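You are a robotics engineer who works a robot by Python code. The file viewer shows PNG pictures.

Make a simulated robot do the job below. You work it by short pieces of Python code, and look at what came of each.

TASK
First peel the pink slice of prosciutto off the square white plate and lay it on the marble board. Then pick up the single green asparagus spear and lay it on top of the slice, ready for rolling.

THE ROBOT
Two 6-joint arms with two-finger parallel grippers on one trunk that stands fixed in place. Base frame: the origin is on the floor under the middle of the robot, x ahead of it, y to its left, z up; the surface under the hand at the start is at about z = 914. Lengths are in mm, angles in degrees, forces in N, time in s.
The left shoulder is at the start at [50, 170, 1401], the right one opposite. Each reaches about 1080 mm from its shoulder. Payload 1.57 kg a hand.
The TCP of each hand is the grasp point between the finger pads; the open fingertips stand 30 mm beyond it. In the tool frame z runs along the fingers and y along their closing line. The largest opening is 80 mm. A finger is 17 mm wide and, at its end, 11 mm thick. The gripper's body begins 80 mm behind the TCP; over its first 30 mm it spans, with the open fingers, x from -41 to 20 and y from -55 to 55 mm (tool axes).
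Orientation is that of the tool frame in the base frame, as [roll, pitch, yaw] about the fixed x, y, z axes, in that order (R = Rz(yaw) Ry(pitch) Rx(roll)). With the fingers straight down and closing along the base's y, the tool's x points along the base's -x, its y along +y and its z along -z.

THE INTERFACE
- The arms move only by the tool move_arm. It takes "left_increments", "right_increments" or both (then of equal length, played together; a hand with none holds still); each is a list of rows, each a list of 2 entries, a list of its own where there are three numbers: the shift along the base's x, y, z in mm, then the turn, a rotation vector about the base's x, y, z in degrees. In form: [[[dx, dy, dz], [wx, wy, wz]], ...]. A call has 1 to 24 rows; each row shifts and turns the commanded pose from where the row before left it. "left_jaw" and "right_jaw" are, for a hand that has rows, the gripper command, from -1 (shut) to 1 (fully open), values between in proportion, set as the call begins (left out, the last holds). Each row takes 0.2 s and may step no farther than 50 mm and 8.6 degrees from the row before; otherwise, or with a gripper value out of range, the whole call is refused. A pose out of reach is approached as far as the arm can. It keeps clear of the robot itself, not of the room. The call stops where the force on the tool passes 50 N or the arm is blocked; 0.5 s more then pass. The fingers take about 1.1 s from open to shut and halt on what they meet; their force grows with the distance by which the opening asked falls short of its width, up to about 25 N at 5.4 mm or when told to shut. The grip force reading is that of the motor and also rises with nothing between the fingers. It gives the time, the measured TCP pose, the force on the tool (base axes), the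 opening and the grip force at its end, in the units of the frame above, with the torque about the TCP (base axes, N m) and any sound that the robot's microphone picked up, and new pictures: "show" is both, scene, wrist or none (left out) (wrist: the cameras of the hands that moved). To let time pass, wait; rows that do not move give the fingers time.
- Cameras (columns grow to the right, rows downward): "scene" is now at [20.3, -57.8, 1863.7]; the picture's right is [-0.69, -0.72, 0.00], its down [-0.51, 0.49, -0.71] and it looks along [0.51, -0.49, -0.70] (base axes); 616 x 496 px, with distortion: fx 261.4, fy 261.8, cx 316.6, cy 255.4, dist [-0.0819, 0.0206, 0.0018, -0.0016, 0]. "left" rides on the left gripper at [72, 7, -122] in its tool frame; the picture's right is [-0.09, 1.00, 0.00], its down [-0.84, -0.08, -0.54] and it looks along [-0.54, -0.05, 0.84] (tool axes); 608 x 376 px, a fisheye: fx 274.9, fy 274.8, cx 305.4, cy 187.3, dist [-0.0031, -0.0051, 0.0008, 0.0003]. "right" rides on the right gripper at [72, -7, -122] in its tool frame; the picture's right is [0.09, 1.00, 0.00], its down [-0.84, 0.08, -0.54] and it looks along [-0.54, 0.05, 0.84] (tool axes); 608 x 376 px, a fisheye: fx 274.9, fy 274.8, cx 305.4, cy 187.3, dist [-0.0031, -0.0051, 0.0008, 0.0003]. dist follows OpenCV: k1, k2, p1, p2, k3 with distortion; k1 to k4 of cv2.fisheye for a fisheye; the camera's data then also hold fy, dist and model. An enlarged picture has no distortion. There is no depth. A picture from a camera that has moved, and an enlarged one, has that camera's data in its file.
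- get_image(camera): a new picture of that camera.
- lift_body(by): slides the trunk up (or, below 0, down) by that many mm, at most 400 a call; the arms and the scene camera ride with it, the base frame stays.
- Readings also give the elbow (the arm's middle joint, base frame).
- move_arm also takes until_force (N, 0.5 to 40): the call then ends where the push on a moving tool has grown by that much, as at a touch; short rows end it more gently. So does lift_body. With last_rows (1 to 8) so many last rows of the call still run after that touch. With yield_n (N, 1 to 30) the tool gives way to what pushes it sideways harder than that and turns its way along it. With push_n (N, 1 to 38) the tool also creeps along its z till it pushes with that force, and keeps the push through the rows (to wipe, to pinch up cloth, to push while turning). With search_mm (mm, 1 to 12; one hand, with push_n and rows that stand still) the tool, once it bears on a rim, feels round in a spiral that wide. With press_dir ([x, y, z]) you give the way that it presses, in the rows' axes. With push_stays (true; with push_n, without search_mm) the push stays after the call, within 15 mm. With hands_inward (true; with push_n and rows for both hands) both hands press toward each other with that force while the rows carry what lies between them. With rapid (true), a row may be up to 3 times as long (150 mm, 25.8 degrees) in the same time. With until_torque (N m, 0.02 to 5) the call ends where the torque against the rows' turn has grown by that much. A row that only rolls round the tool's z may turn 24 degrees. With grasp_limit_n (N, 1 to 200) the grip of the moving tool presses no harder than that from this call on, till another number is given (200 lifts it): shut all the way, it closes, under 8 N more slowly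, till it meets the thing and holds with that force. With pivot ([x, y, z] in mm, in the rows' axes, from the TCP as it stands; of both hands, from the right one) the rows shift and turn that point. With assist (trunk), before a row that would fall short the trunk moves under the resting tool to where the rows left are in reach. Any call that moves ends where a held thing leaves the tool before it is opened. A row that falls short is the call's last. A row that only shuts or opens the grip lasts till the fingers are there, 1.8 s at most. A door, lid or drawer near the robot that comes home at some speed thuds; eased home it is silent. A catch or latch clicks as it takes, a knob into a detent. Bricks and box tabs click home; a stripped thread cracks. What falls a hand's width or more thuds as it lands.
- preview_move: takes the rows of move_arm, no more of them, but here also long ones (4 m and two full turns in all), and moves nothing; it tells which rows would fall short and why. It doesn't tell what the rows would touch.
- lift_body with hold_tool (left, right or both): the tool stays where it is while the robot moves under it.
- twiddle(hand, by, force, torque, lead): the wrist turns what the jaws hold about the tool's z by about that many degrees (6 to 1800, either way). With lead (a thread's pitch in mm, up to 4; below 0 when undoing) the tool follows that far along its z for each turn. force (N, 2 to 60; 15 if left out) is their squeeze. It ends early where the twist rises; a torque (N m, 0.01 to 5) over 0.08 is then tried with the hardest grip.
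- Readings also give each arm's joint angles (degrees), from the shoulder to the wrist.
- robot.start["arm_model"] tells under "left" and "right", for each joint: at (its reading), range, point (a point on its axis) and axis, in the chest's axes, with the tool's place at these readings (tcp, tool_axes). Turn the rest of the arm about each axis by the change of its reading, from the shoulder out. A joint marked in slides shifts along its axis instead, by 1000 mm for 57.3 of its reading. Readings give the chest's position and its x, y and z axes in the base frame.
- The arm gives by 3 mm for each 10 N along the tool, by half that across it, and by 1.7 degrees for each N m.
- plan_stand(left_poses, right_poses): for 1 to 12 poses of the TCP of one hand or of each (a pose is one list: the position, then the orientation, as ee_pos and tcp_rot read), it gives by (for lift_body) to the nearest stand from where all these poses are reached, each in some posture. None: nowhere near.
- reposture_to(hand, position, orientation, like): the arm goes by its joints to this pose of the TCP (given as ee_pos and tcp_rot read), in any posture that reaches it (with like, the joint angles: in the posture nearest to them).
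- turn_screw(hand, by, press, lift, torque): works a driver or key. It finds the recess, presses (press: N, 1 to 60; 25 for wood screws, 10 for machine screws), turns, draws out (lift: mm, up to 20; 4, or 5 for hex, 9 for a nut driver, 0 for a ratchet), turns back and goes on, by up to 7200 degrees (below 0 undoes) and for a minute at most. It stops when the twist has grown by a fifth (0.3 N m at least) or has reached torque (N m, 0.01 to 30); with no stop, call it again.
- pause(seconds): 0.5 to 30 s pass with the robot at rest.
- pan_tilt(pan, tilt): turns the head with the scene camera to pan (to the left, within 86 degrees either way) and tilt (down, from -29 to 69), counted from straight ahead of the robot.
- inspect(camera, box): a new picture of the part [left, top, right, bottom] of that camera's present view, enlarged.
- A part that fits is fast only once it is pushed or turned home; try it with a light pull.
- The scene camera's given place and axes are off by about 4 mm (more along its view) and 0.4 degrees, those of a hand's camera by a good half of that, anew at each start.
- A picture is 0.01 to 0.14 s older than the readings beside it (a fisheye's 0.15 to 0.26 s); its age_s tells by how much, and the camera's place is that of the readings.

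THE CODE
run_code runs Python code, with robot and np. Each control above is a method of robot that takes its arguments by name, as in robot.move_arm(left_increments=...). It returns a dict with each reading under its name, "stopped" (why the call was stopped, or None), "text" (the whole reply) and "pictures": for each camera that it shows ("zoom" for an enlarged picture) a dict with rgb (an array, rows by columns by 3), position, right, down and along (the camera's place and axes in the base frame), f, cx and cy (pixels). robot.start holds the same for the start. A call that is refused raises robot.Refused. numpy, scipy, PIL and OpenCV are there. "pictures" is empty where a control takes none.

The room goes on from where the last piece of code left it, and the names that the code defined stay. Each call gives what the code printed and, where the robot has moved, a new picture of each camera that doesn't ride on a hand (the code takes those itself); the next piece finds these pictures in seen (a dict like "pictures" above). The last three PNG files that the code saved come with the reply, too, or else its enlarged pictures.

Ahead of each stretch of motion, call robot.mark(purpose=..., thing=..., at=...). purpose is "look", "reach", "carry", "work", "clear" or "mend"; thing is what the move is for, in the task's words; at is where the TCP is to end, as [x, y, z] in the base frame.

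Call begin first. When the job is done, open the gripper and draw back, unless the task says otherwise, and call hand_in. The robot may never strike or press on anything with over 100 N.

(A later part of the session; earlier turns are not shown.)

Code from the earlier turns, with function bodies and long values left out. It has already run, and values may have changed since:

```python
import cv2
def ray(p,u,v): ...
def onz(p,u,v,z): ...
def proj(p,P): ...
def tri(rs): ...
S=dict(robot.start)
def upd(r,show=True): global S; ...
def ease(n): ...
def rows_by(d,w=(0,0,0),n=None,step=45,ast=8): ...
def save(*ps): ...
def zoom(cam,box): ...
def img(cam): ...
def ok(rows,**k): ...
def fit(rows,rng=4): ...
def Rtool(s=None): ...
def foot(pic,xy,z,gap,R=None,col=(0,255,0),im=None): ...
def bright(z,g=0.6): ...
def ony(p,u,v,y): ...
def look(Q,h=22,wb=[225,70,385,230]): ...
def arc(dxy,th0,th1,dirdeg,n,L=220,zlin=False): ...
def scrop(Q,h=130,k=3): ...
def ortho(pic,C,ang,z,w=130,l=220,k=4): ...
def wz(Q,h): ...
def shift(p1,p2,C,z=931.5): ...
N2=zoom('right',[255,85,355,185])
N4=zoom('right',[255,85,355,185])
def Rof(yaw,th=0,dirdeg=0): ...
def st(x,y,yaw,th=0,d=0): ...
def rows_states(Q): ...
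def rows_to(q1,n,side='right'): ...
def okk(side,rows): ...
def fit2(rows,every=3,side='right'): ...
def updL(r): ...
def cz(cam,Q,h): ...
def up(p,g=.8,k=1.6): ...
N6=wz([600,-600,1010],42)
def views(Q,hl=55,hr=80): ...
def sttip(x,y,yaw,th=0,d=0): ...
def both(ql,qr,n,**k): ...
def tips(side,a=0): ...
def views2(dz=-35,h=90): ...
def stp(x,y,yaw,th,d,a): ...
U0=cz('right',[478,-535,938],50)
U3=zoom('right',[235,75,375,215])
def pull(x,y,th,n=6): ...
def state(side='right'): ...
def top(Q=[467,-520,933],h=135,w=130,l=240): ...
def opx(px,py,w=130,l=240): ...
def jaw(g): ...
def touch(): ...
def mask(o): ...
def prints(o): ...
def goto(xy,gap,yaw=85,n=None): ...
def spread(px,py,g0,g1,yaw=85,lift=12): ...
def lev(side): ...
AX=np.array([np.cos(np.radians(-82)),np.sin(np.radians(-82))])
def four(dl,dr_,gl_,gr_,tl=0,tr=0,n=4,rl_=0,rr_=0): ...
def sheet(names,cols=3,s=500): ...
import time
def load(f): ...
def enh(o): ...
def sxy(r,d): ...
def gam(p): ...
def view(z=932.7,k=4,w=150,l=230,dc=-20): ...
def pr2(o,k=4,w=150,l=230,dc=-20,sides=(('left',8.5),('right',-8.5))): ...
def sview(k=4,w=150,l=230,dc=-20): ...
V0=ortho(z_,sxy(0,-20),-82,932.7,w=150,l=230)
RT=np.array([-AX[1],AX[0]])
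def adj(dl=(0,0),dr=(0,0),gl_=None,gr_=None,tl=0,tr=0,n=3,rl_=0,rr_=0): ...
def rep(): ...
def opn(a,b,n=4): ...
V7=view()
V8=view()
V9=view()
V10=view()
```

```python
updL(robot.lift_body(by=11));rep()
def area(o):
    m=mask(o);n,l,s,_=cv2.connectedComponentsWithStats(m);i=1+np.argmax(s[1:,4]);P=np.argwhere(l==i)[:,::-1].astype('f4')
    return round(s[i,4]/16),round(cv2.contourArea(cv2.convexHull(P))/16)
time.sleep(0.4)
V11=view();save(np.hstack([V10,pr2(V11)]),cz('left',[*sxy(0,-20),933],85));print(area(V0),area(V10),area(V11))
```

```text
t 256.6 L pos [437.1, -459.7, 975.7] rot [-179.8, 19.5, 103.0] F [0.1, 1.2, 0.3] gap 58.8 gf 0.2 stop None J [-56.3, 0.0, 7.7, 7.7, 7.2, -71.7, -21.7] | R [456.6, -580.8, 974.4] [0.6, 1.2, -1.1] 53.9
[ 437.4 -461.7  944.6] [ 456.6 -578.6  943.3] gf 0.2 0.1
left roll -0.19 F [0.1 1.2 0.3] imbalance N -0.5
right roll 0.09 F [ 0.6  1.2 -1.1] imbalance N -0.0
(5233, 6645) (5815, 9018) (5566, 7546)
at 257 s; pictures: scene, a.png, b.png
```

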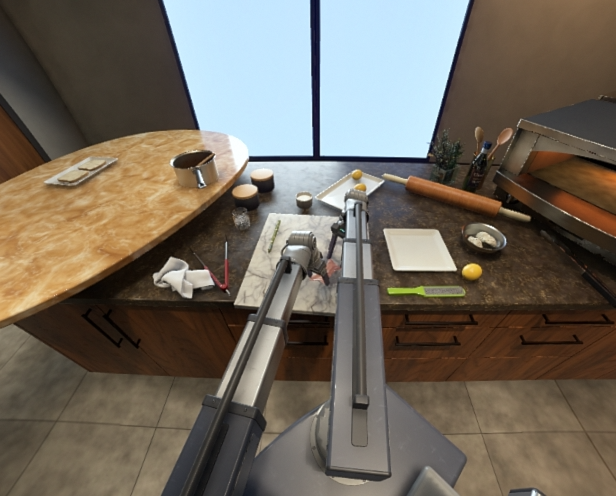

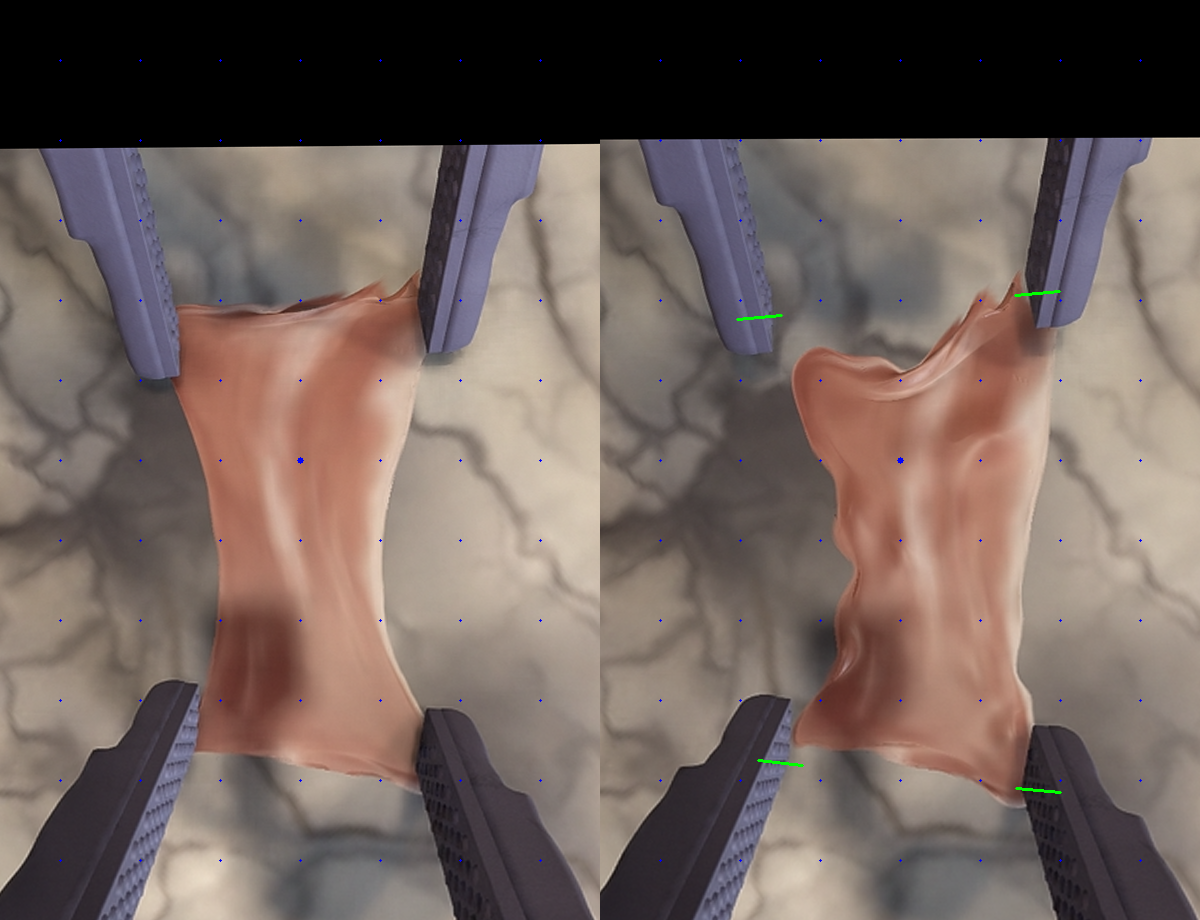

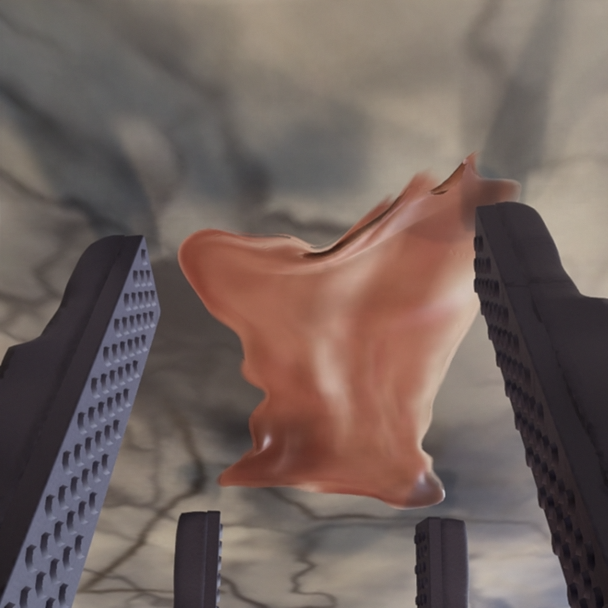

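```python
gl=sxy(5.5,-41.5);gr=sxy(8.5,14)
robot.mark(purpose='mend',thing='pink slice of prosciutto',at=[gr[0],gr[1],966])
both(stp(gl[0],gl[1],103,19.9,-77,8.5),stp(gr[0],gr[1],96,20.1,96,-8.5),9,left_jaw=jaw(37),right_jaw=jaw(19))
rep();print(gl,gr,state('left'),state('right'))
V12=view();save(np.hstack([pr2(V11),pr2(V12)]),cz('left',[*sxy(0,-15),933],80))
```

```text
fit [(0, -0.4, 8), (3, 0.8, 7), (6, 0.0, 7), (8, 0.0, 9)]
fit [(0, -0.4, 8), (3, 0.4, 8), (6, 0.8, 7), (8, -0.8, 7)]
every row is in reach
t 259.4 L pos [445.9, -478.9, 975.1] rot [-179.9, 20.0, 103.1] F [0.5, -0.6, -0.5] gap 37.3 gf 0.0 stop None J [-56.5, 0.0, 8.2, 8.3, 7.3, -71.3, -21.5] | R [456.1, -535.1, 975.2] [-1.0, 0.8, 1.5] 19.2
[ 446.4 -481.1  944. ] [ 455.9 -532.7  944.1] gf 0.0 0.1
left roll -0.09 F [ 0.5 -0.6 -0.5] imbalance N 1.3
right roll 0.09 F [-1.   0.8  1.5] imbalance N -3.8
[ 445.7 -478.1] [ 456.4 -532.7] [ 445.9 -478.9  103.1    4.4  -19.5] [ 456.1 -535.1   96.    -2.    20.1]
at 259 s; pictures: scene, a.png, b.png
```

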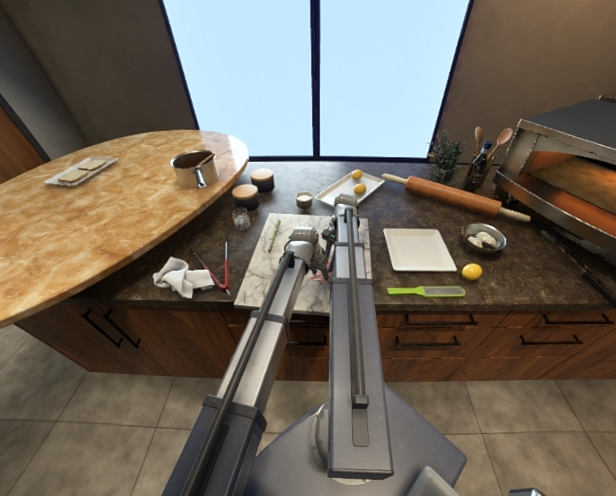

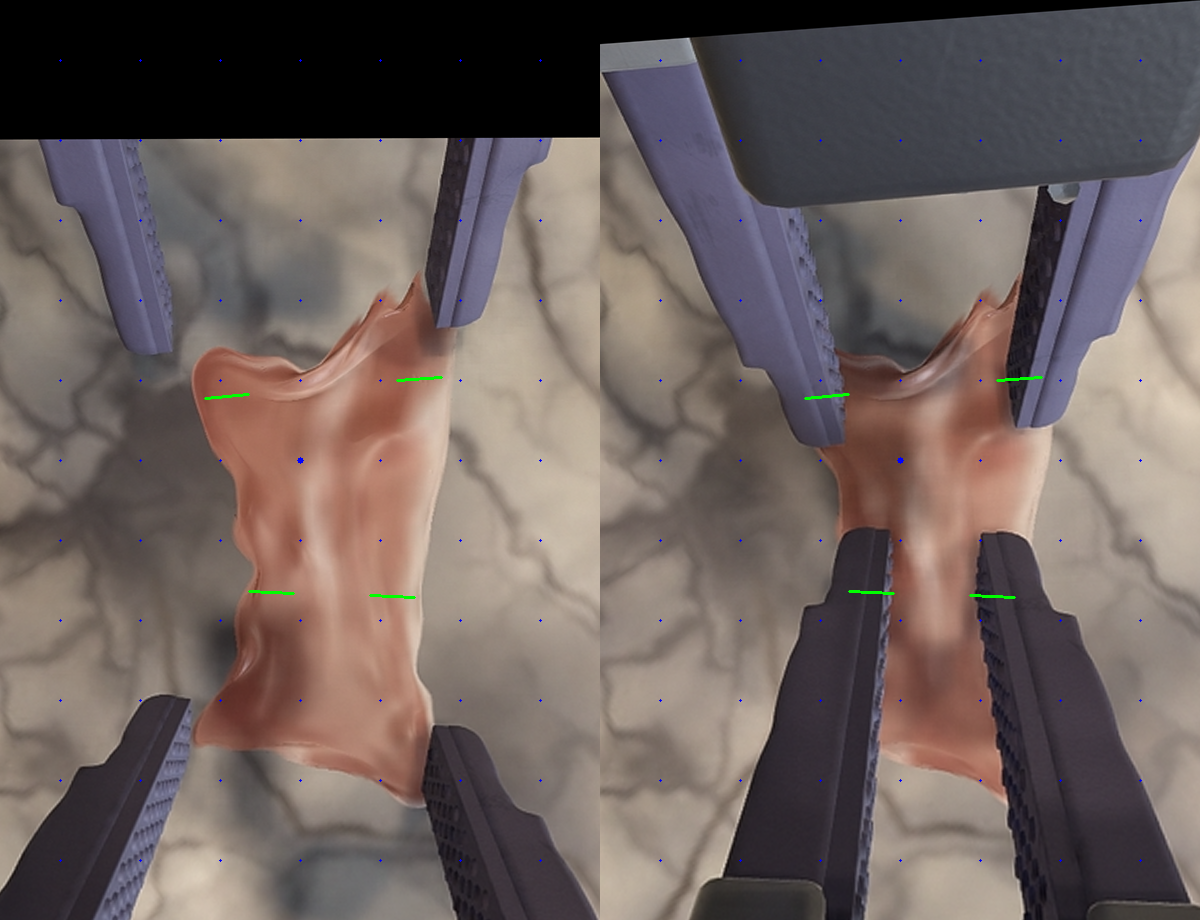

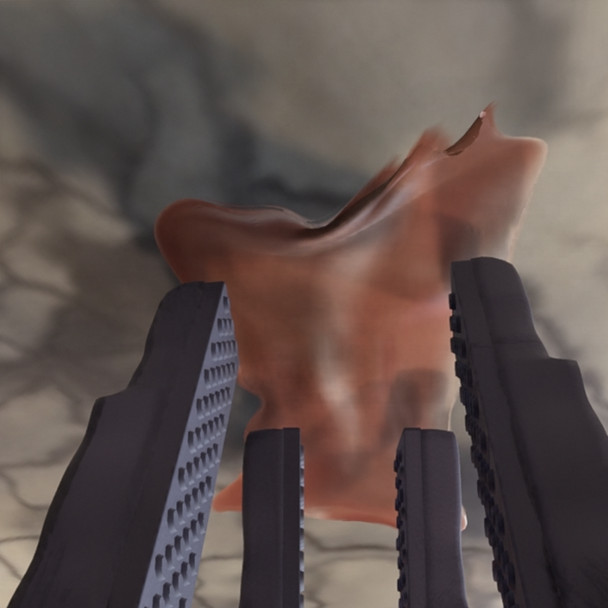

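```python
updL(robot.lift_body(by=-11,until_force=4));rep()
tot=S['left_wrist_force'][2]+S['right_wrist_force'][2]
if tot<20:
    updL(robot.lift_body(by=-min(2.3,(28-tot)/10)));rep()
V13=view();save(np.hstack([pr2(V11),pr2(V13)]),cz('left',[*sxy(0,-15),933],80))
```

```text
t 260.9 L pos [445.7, -476.8, 966.8] rot [-180.0, 20.2, 103.2] F [-0.5, 0.5, 6.7] gap 37.3 gf 0.1 stop the force on the tool changed by as much as was asked; the commanded pose is now the measured one J [-56.5, 0.0, 8.2, 8.2, 7.3, -71.2, -21.5] | R [454.5, -533.6, 966.4] [-0.1, -0.4, 2.6] 19.2
[ 446.2 -479.1  935.7] [ 454.3 -531.1  935.3] gf 0.1 0.0
left roll -0.0 F [-0.5  0.5  6.7] imbalance N 0.0
right roll 0.09 F [-0.1 -0.4  2.6] imbalance N 0.3
t 261.4 L pos [445.6, -476.7, 966.8] rot [-180.0, 20.3, 103.2] F [0.1, -1.6, 9.9] gap 37.3 gf 0.1 stop None J [-56.5, 0.0, 8.2, 8.2, 7.3, -71.1, -21.6] | R [454.4, -533.5, 966.3] [0.4, -0.5, 7.9] 19.2
[ 446.2 -479.1  935.7] [ 454.2 -531.   935.2] gf 0.1 0.1
left roll -0.0 F [ 0.1 -1.6  9.9] imbalance N -0.9
right roll 0.09 F [ 0.4 -0.5  7.9] imbalance N 1.4
at 261 s; pictures: scene, a.png, b.png
```

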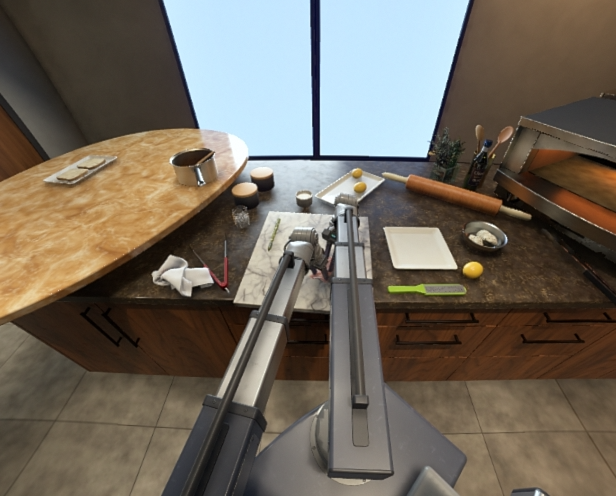

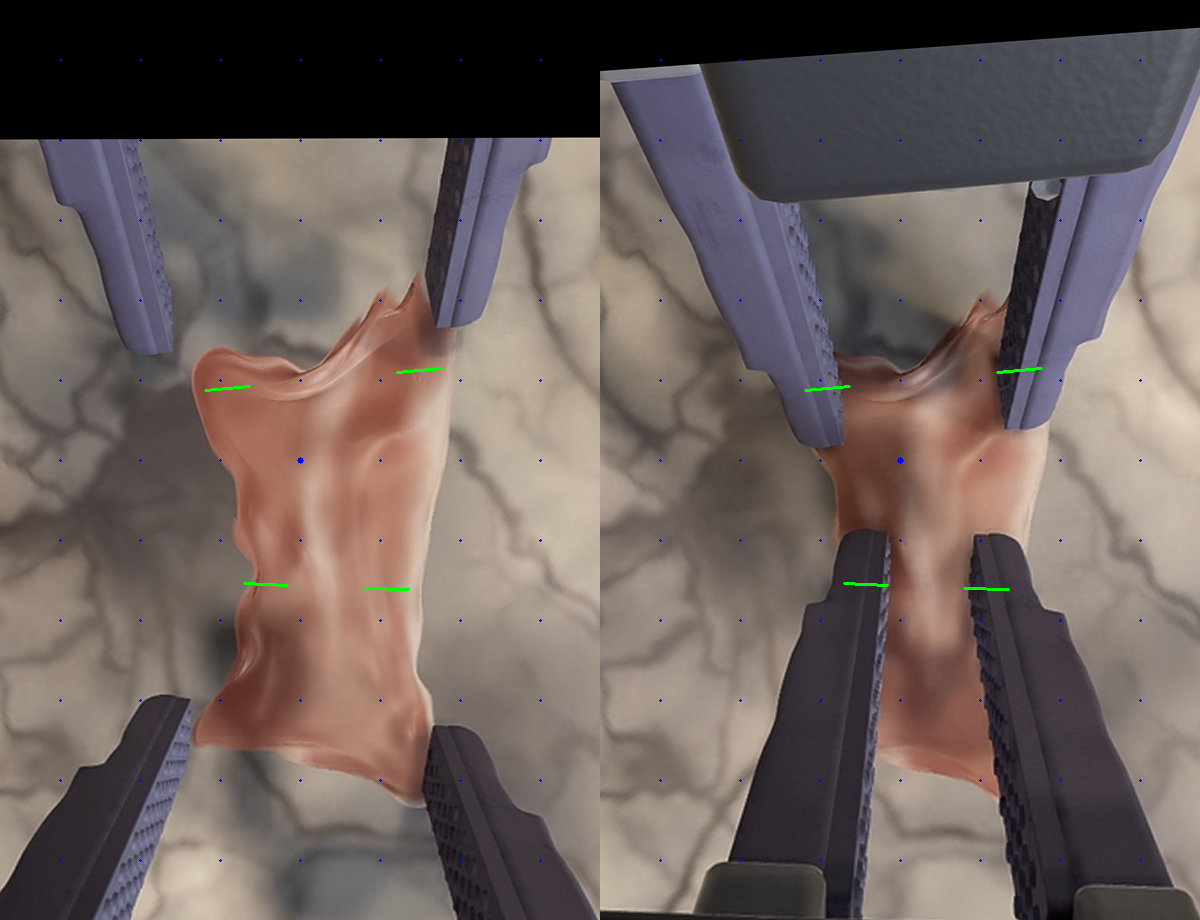

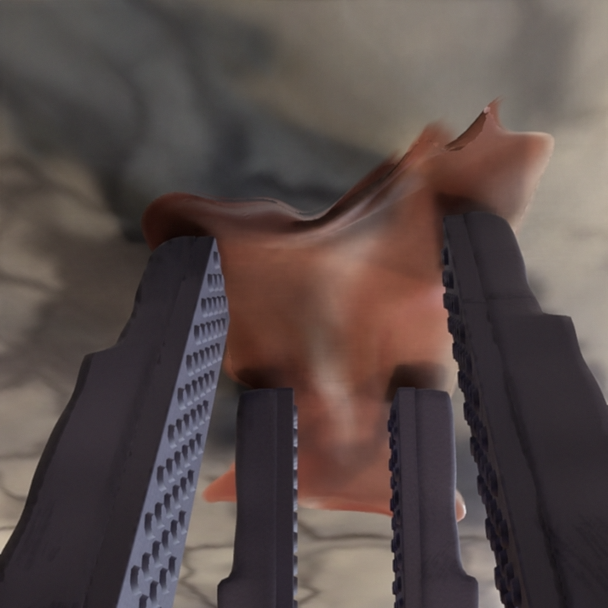

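```python
def adj(dl=(0,0),dr=(0,0),gl_=None,gr_=None,tl=0,tr=0,n=3,yl=0,yr=0):
    out={}
    for side,d,t,y in (('left',dl,tl,yl),('right',dr,tr,yr)):
        d=RT*d[0]+AX*d[1]
        q=state(side);a=np.arctan2(q[4],q[3]);ax=np.array([np.sin(a),-np.cos(a),0])
        out[side+'_increments']=fit2(rows_by([*d,220*np.sin(np.radians(np.hypot(q[3],q[4])))*np.radians(t)],ax*t+np.array([0,0,y]),n=n),side=side)
    if gl_: out['left_jaw']=jaw(gl_)
    if gr_: out['right_jaw']=jaw(gr_)
    updL(robot.move_arm(**out))
updL(robot.lift_body(by=-1.0))
adj(dl=(-4,-5),dr=(-3,2),gl_=48,gr_=34,yl=-4,n=5);rep()
V14=view();save(np.hstack([V11,pr2(V14)]),cz('left',[*sxy(0,-15),933],85),scrop([448,-523,935],h=248,k=2))
```

```text
t 261.9 L pos [445.5, -476.5, 966.7] rot [-180.0, 20.4, 103.2] F [1.2, -1.3, 16.7] gap 37.3 gf 0.1 stop None J [-56.5, 0.0, 8.2, 8.2, 7.4, -71.0, -21.6] | R [454.4, -533.5, 966.2] [0.9, -1.0, 20.8] 19.2
fit [(0, -0.4, 8), (3, 0.8, 7), (4, 0.4, 8)]
fit [(0, -0.4, 8), (3, 0.2, 8), (4, 0.4, 8)]
t 263.8 L pos [441.2, -473.4, 966.6] rot [179.9, 20.8, 99.4] F [3.7, -4.6, 15.0] gap 47.1 gf 0.2 stop None J [-56.2, 0.0, 8.0, 8.1, 8.8, -71.1, -25.8] | R [453.0, -535.0, 966.7] [-0.2, 3.1, 10.8] 33.6
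[ 441.7 -476.1  935.5] [ 452.8 -532.3  935.6] gf 0.2 0.1
left roll 0.09 F [ 3.7 -4.6 15. ] imbalance N 4.8
right roll 0.09 F [-0.2  3.1 10.8] imbalance N -0.0
at 264 s; pictures: scene, a.png, b.png, c.png
```

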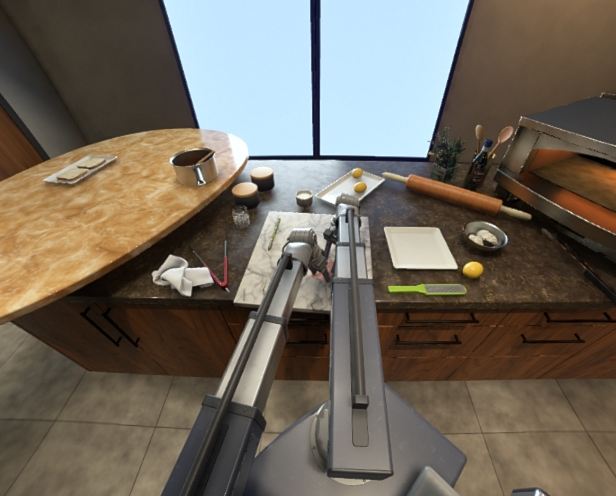

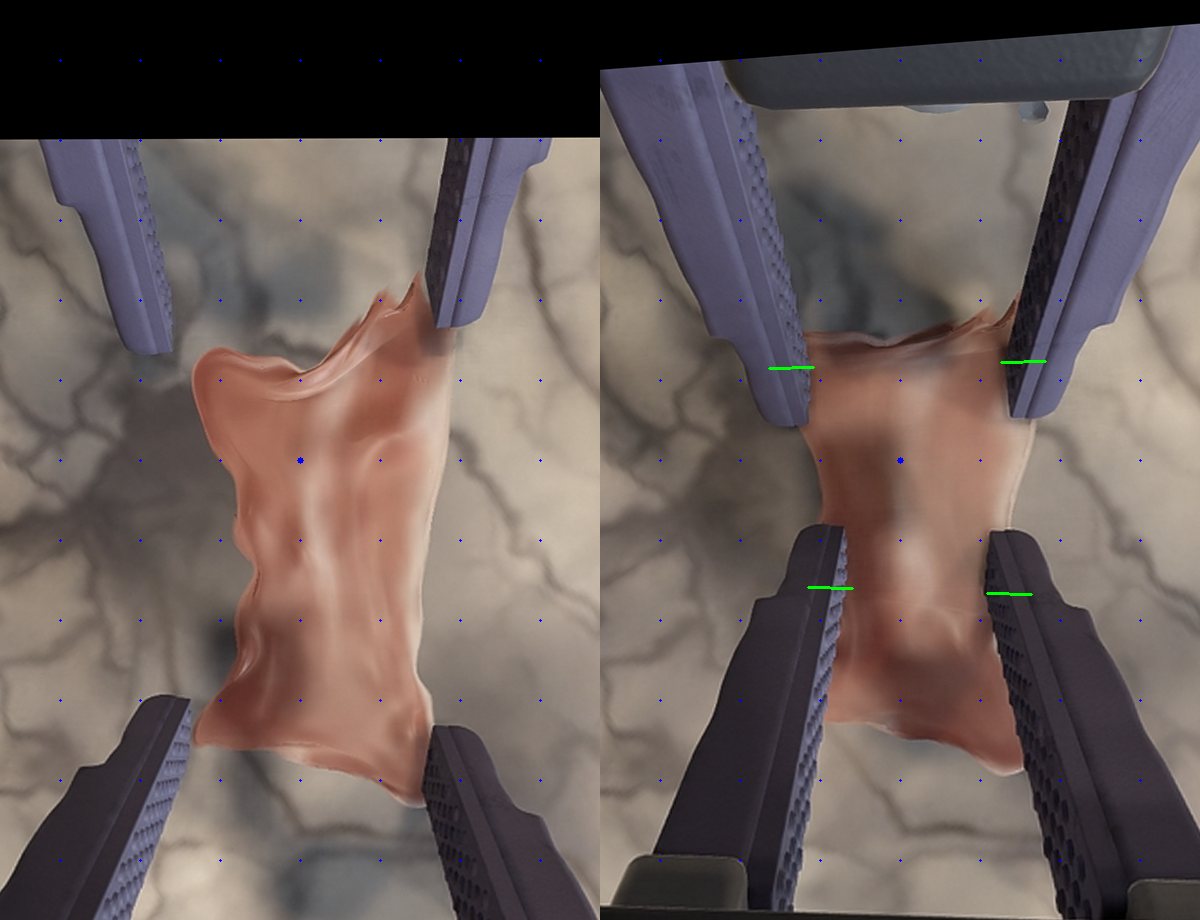

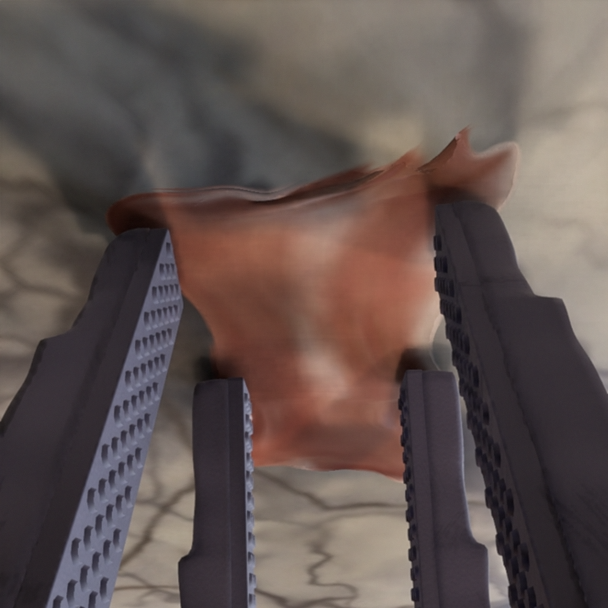

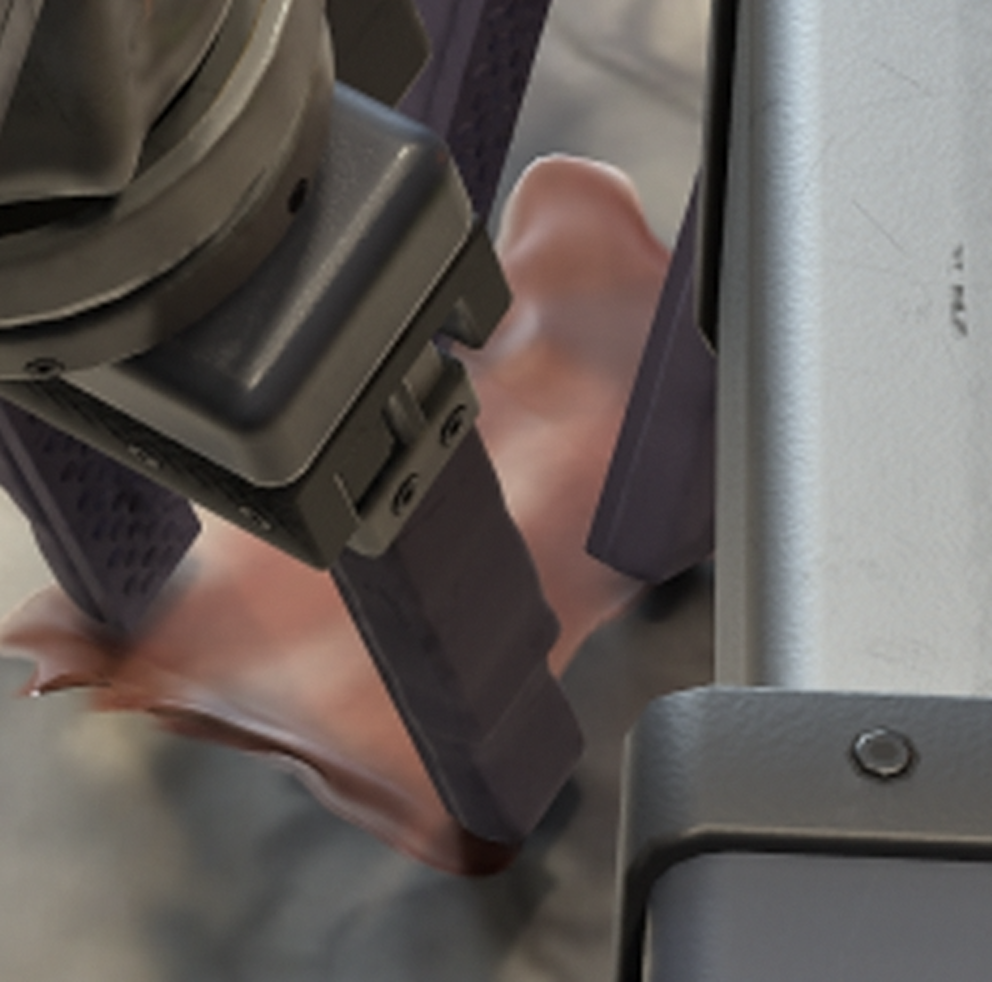

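```python
adj(dl=(-1,-3),dr=(-1,7),gl_=51,gr_=38,n=5);rep()
V15=view()
updL(robot.lift_body(by=24));time.sleep(0.4)
V16=view();save(np.hstack([pr2(V15),V16]),cz('left',[*sxy(0,-15),933],85));print(area(V16))
```

```text
fit [(0, 0.4, 8), (3, 0.4, 8), (4, 0.4, 8)]
fit [(0, 0.0, 9), (3, 0.8, 7), (4, 0.4, 8)]
t 266.1 L pos [438.4, -471.0, 966.5] rot [-179.9, 20.7, 99.1] F [2.9, -5.2, 13.5] gap 50.6 gf 0.0 stop None J [-56.2, 0.0, 8.0, 8.0, 9.1, -71.3, -26.2] | R [451.8, -539.7, 966.1] [0.9, 5.6, 13.1] 37.4
[ 438.8 -473.6  935.4] [ 451.5 -537.1  935. ] gf 0.0 0.0
left roll -0.09 F [ 2.9 -5.2 13.5] imbalance N 0.2
right roll -0.0 F [ 0.9  5.6 13.1] imbalance N 1.7
t 267.1 L pos [440.8, -471.1, 987.7] rot [-179.8, 20.0, 99.1] F [-0.6, 0.1, 1.4] gap 51.4 gf 0.1 stop None J [-56.1, 0.0, 8.0, 8.0, 8.9, -71.9, -26.2] | R [453.0, -543.6, 988.7] [-0.8, 0.3, 0.1] 37.6
(5130, 6541)
at 267 s; pictures: scene, a.png, b.png
```

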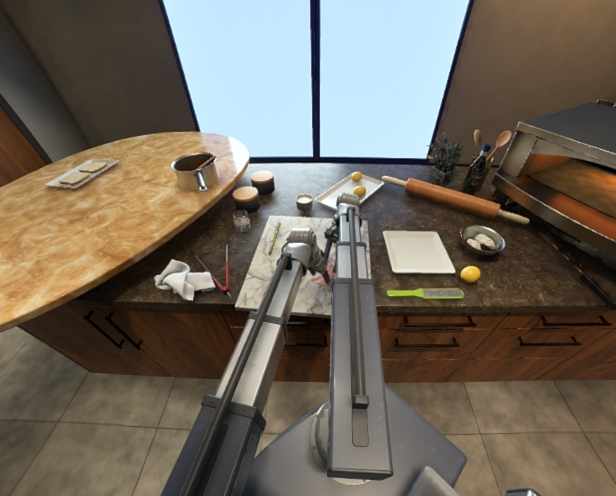

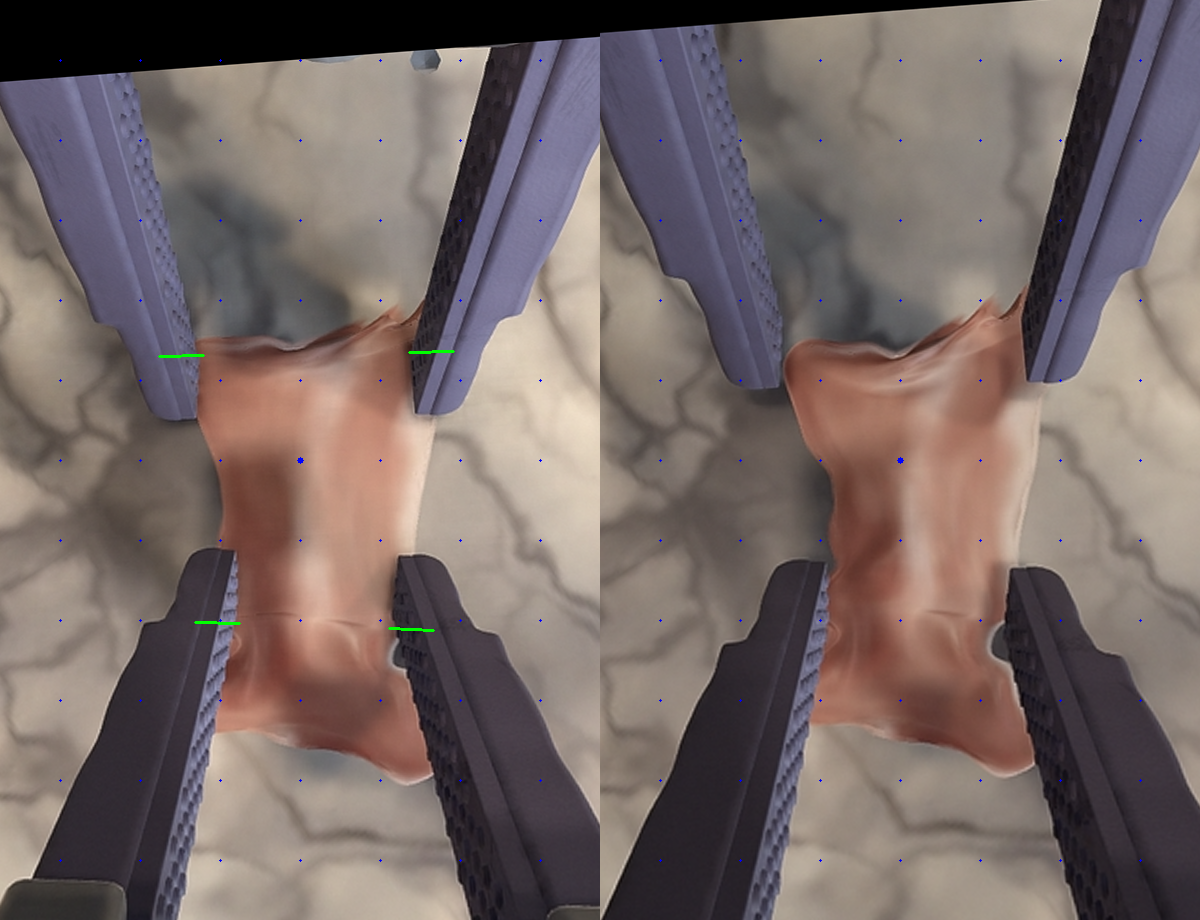

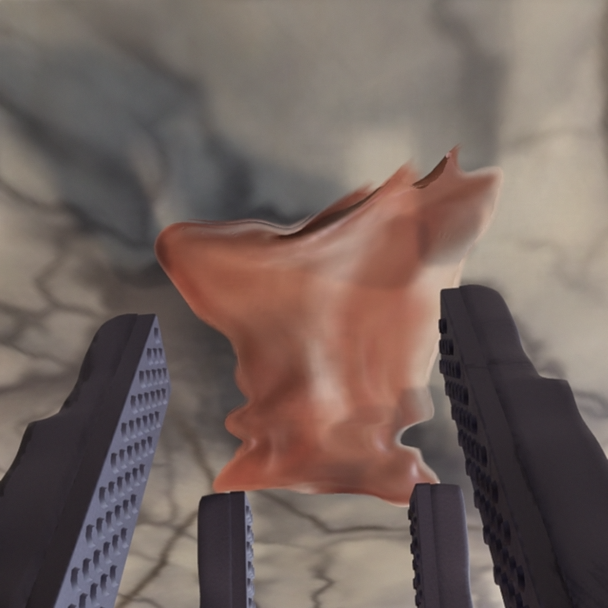

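```python
gl=sxy(4.5,-45);gr=sxy(4.5,44)
robot.mark(purpose='mend',thing='pink slice of prosciutto',at=[gr[0],gr[1],966])
both(stp(gl[0],gl[1],105,19.9,-75,8.5),stp(gr[0],gr[1],88,20.1,88,-8.5),6,left_jaw=jaw(39),right_jaw=jaw(31))
rep();print(gl,gr,state('left'),state('right'))
time.sleep(0.3)
V17=view();save(np.hstack([pr2(V16),pr2(V17)]),cz('left',[*sxy(0,-15),933],80));print(area(V17))
```

```text
fit [(0, -0.4, 8), (3, -0.1, 9), (5, 0.3, 10)]
fit [(0, -0.4, 8), (3, 0.4, 8), (5, 0.8, 7)]
every row is in reach
t 269.1 L pos [441.7, -471.6, 987.7] rot [180.0, 20.1, 105.3] F [-0.2, -0.2, 0.2] gap 39.4 gf 0.0 stop None J [-56.7, 0.0, 8.0, 8.0, 6.5, -70.9, -19.1] | R [455.3, -565.9, 987.6] [-0.3, 0.4, 0.4] 31.5
[ 442.3 -473.8  956.6] [ 455.5 -563.4  956.5] gf 0.0 0.1
left roll 0.0 F [-0.2 -0.2  0.2] imbalance N 0.4
right roll 0.19 F [-0.3  0.4  0.4] imbalance N -0.6
[ 444.2 -474.8] [ 456.6 -562.9] [ 441.7 -471.6  105.3    5.3  -19.4] [ 455.3 -565.9   87.9    1.    20.4]
(4694, 5870)
at 269 s; pictures: scene, a.png, b.png
```

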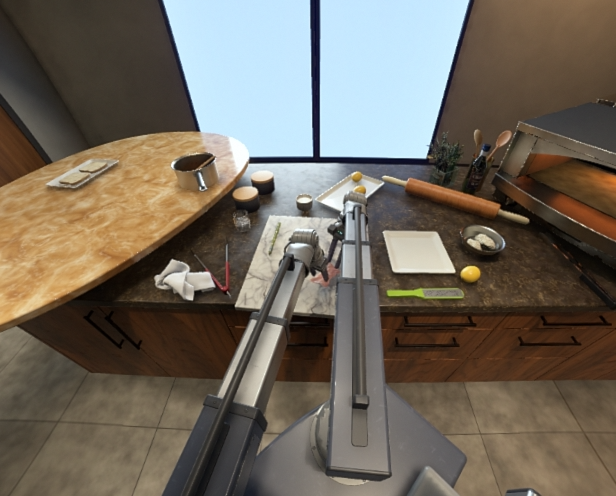

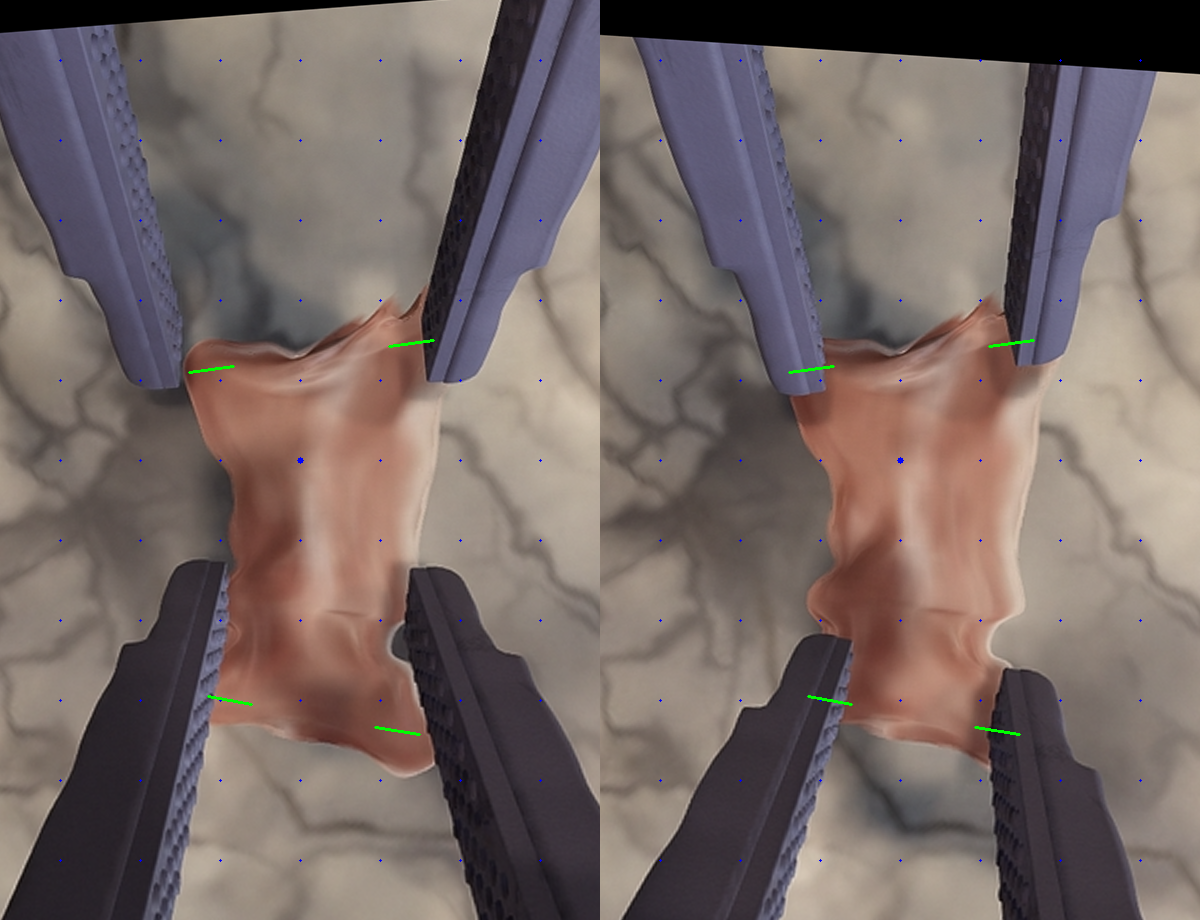

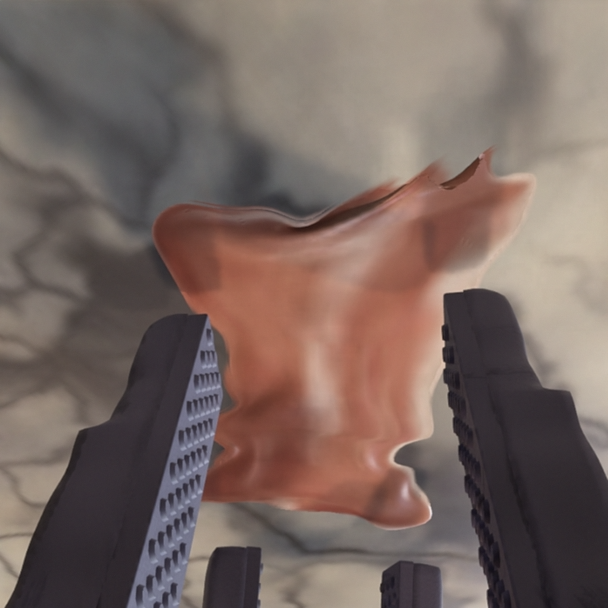

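```python
updL(robot.move_arm(left_increments=fit2(rows_by([*(RT*2.5+AX*1),0],n=2),side='left')))
updL(robot.lift_body(by=-24,until_force=4));rep()
tot=S['left_wrist_force'][2]+S['right_wrist_force'][2]
if tot<22:
    updL(robot.lift_body(by=-min(2.4,(30-tot)/10)));rep()
V18=view();save(np.hstack([pr2(V16),pr2(V18)]),cz('left',[*sxy(0,-15),933],80))
```

```text
fit [(0, 1.1, 8), (1, -0.4, 8)]
t 269.8 L pos [445.3, -472.9, 988.3] rot [180.0, 20.1, 105.3] F [0.1, 0.5, -0.7] gap 39.4 gf 0.0 stop None J [-56.5, 0.0, 8.0, 8.1, 6.6, -70.9, -19.3] | R [455.3, -565.9, 987.6] [-0.3, -0.5, -0.5] 31.5
t 272.0 L pos [444.9, -474.1, 965.0] rot [180.0, 20.1, 105.3] F [-0.2, 1.7, 7.6] gap 39.4 gf 0.0 stop the force on the tool changed by as much as was asked; the commanded pose is now the measured one J [-56.6, 0.0, 8.0, 8.1, 6.5, -70.9, -19.2] | R [455.4, -564.6, 966.9] [-0.1, -0.3, 2.0] 31.4
[ 445.5 -476.3  933.9] [ 455.6 -562.2  935.8] gf 0.0 0.1
left roll 0.0 F [-0.2  1.7  7.6] imbalance N 0.8
right roll 0.19 F [-0.1 -0.3  2. ] imbalance N -0.1
t 272.5 L pos [444.8, -473.8, 965.0] rot [180.0, 20.2, 105.3] F [1.2, -0.9, 11.5] gap 39.4 gf 0.0 stop None J [-56.5, 0.0, 8.1, 8.1, 6.6, -70.8, -19.3] | R [455.3, -564.5, 966.8] [1.4, -1.2, 7.8] 31.4
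[ 445.4 -476.1  933.9] [ 455.5 -562.1  935.7] gf 0.0 0.1
left roll 0.0 F [ 1.2 -0.9 11.5] imbalance N -0.2
right roll 0.19 F [ 1.4 -1.2  7.8] imbalance N 5.3
at 273 s; pictures: scene, a.png, b.png
```

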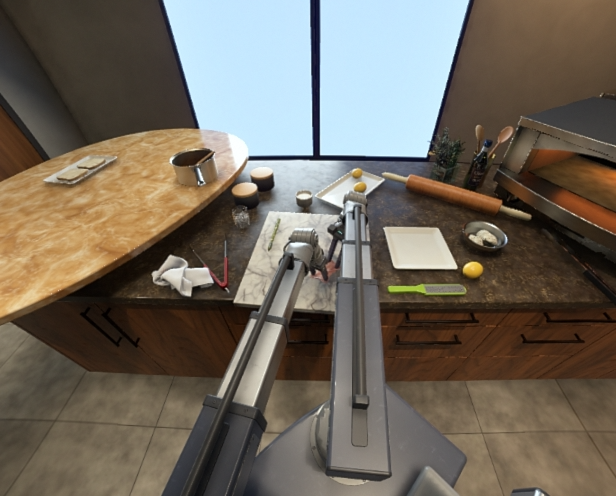

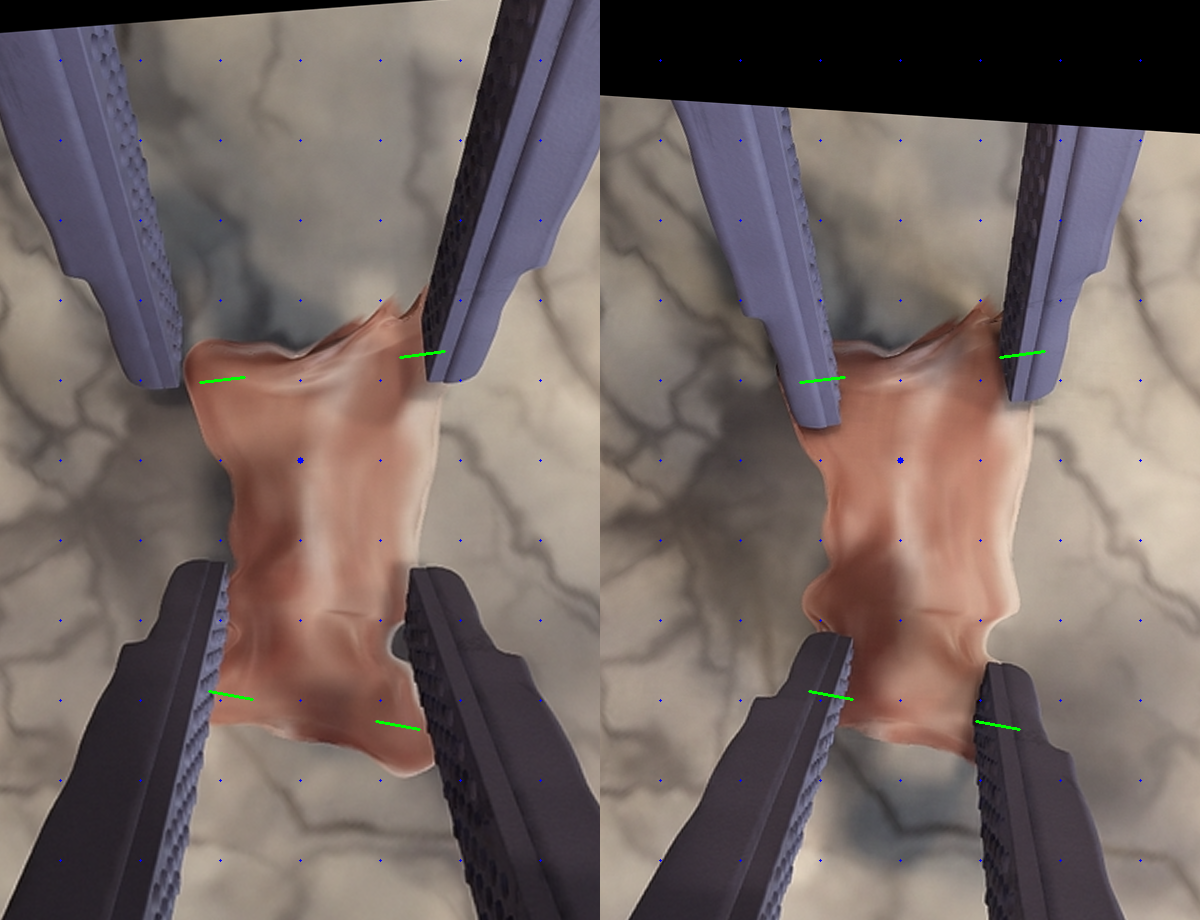

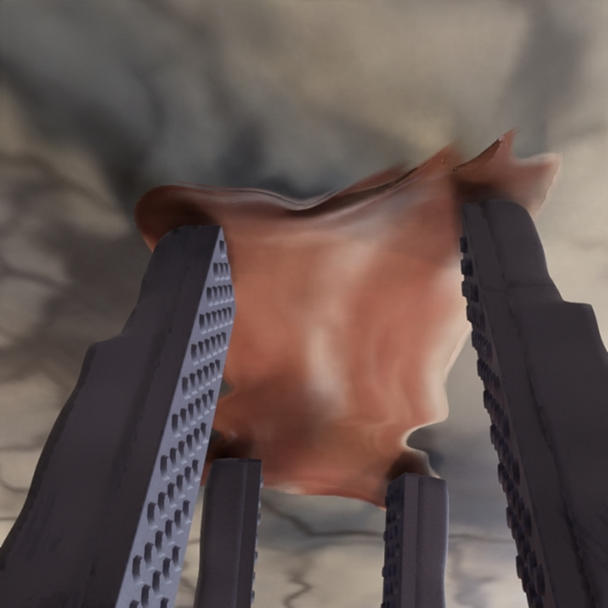

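```python
updL(robot.lift_body(by=-1.0))
adj(dl=(-1,-6),dr=(-1,15),gl_=46,gr_=41,yr=3,yl=-2,n=7);rep()
V19=view();save(np.hstack([V18,pr2(V19)]),cz('left',[*sxy(0,-15),933],85))
```

```text
t 273.0 L pos [444.7, -473.7, 964.9] rot [179.9, 20.4, 105.3] F [2.7, -0.4, 24.1] gap 39.4 gf 0.1 stop None J [-56.6, 0.0, 8.1, 8.1, 6.6, -70.7, -19.2] | R [455.3, -564.5, 966.7] [2.3, -2.2, 15.5] 31.4
fit [(0, -0.4, 8), (3, 0.4, 8), (6, -0.1, 9)]
fit [(0, -0.4, 8), (3, 0.8, 7), (6, 0.4, 8)]
t 275.2 L pos [442.7, -468.5, 965.8] rot [179.9, 20.7, 103.3] F [-0.8, -5.2, 11.9] gap 45.7 gf 0.1 stop None J [-56.3, 0.0, 7.9, 8.0, 7.5, -70.7, -21.7] | R [455.0, -577.4, 966.4] [1.3, 5.8, 10.6] 40.3
[ 443.4 -471.1  934.7] [ 455.1 -574.7  935.3] gf 0.1 0.1
left roll 0.09 F [-0.8 -5.2 11.9] imbalance N -4.5
right roll 0.19 F [ 1.3  5.8 10.6] imbalance N 5.0
at 275 s; pictures: scene, a.png, b.png
```

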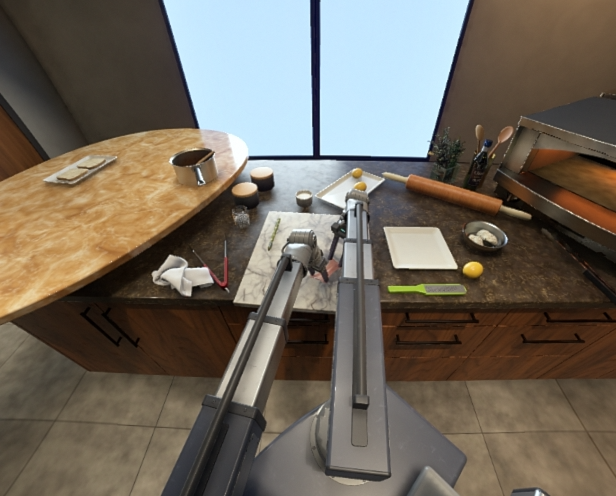

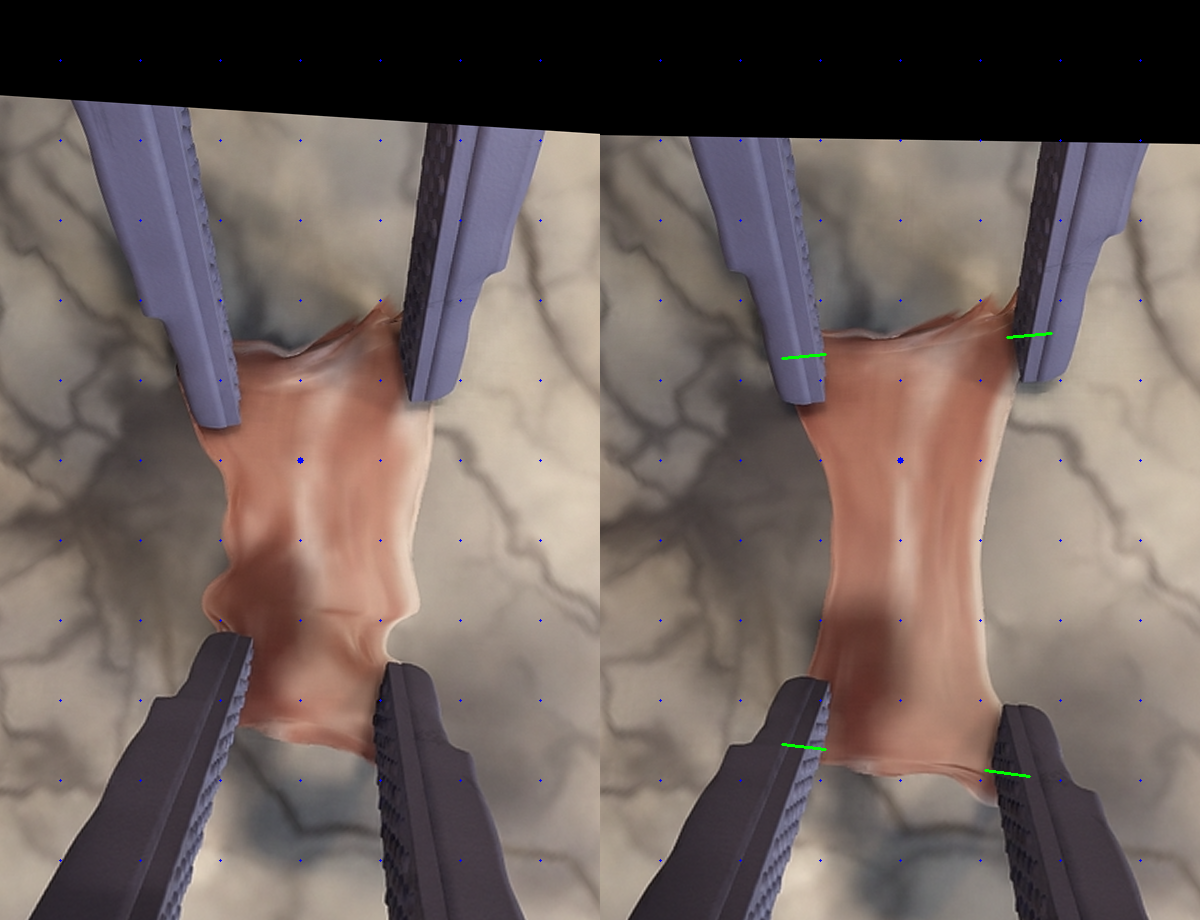

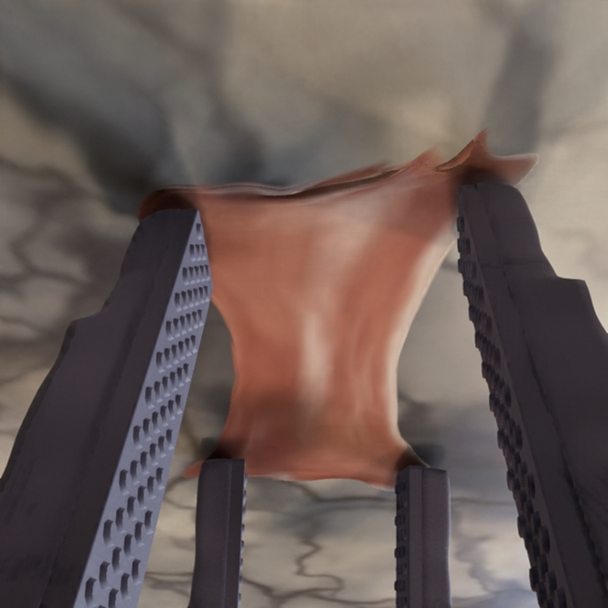

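```python
def big(p,s=760): return cv2.resize(p['rgb'],(s,s),interpolation=cv2.INTER_CUBIC)
save(np.hstack([big(U0),big(N6)]),np.hstack([big(N2),big(N4)]),np.hstack([big(U3),big(load('2232_zoom.json'))]))
```

```text
at 275 s; pictures: a.png, b.png, c.png
```

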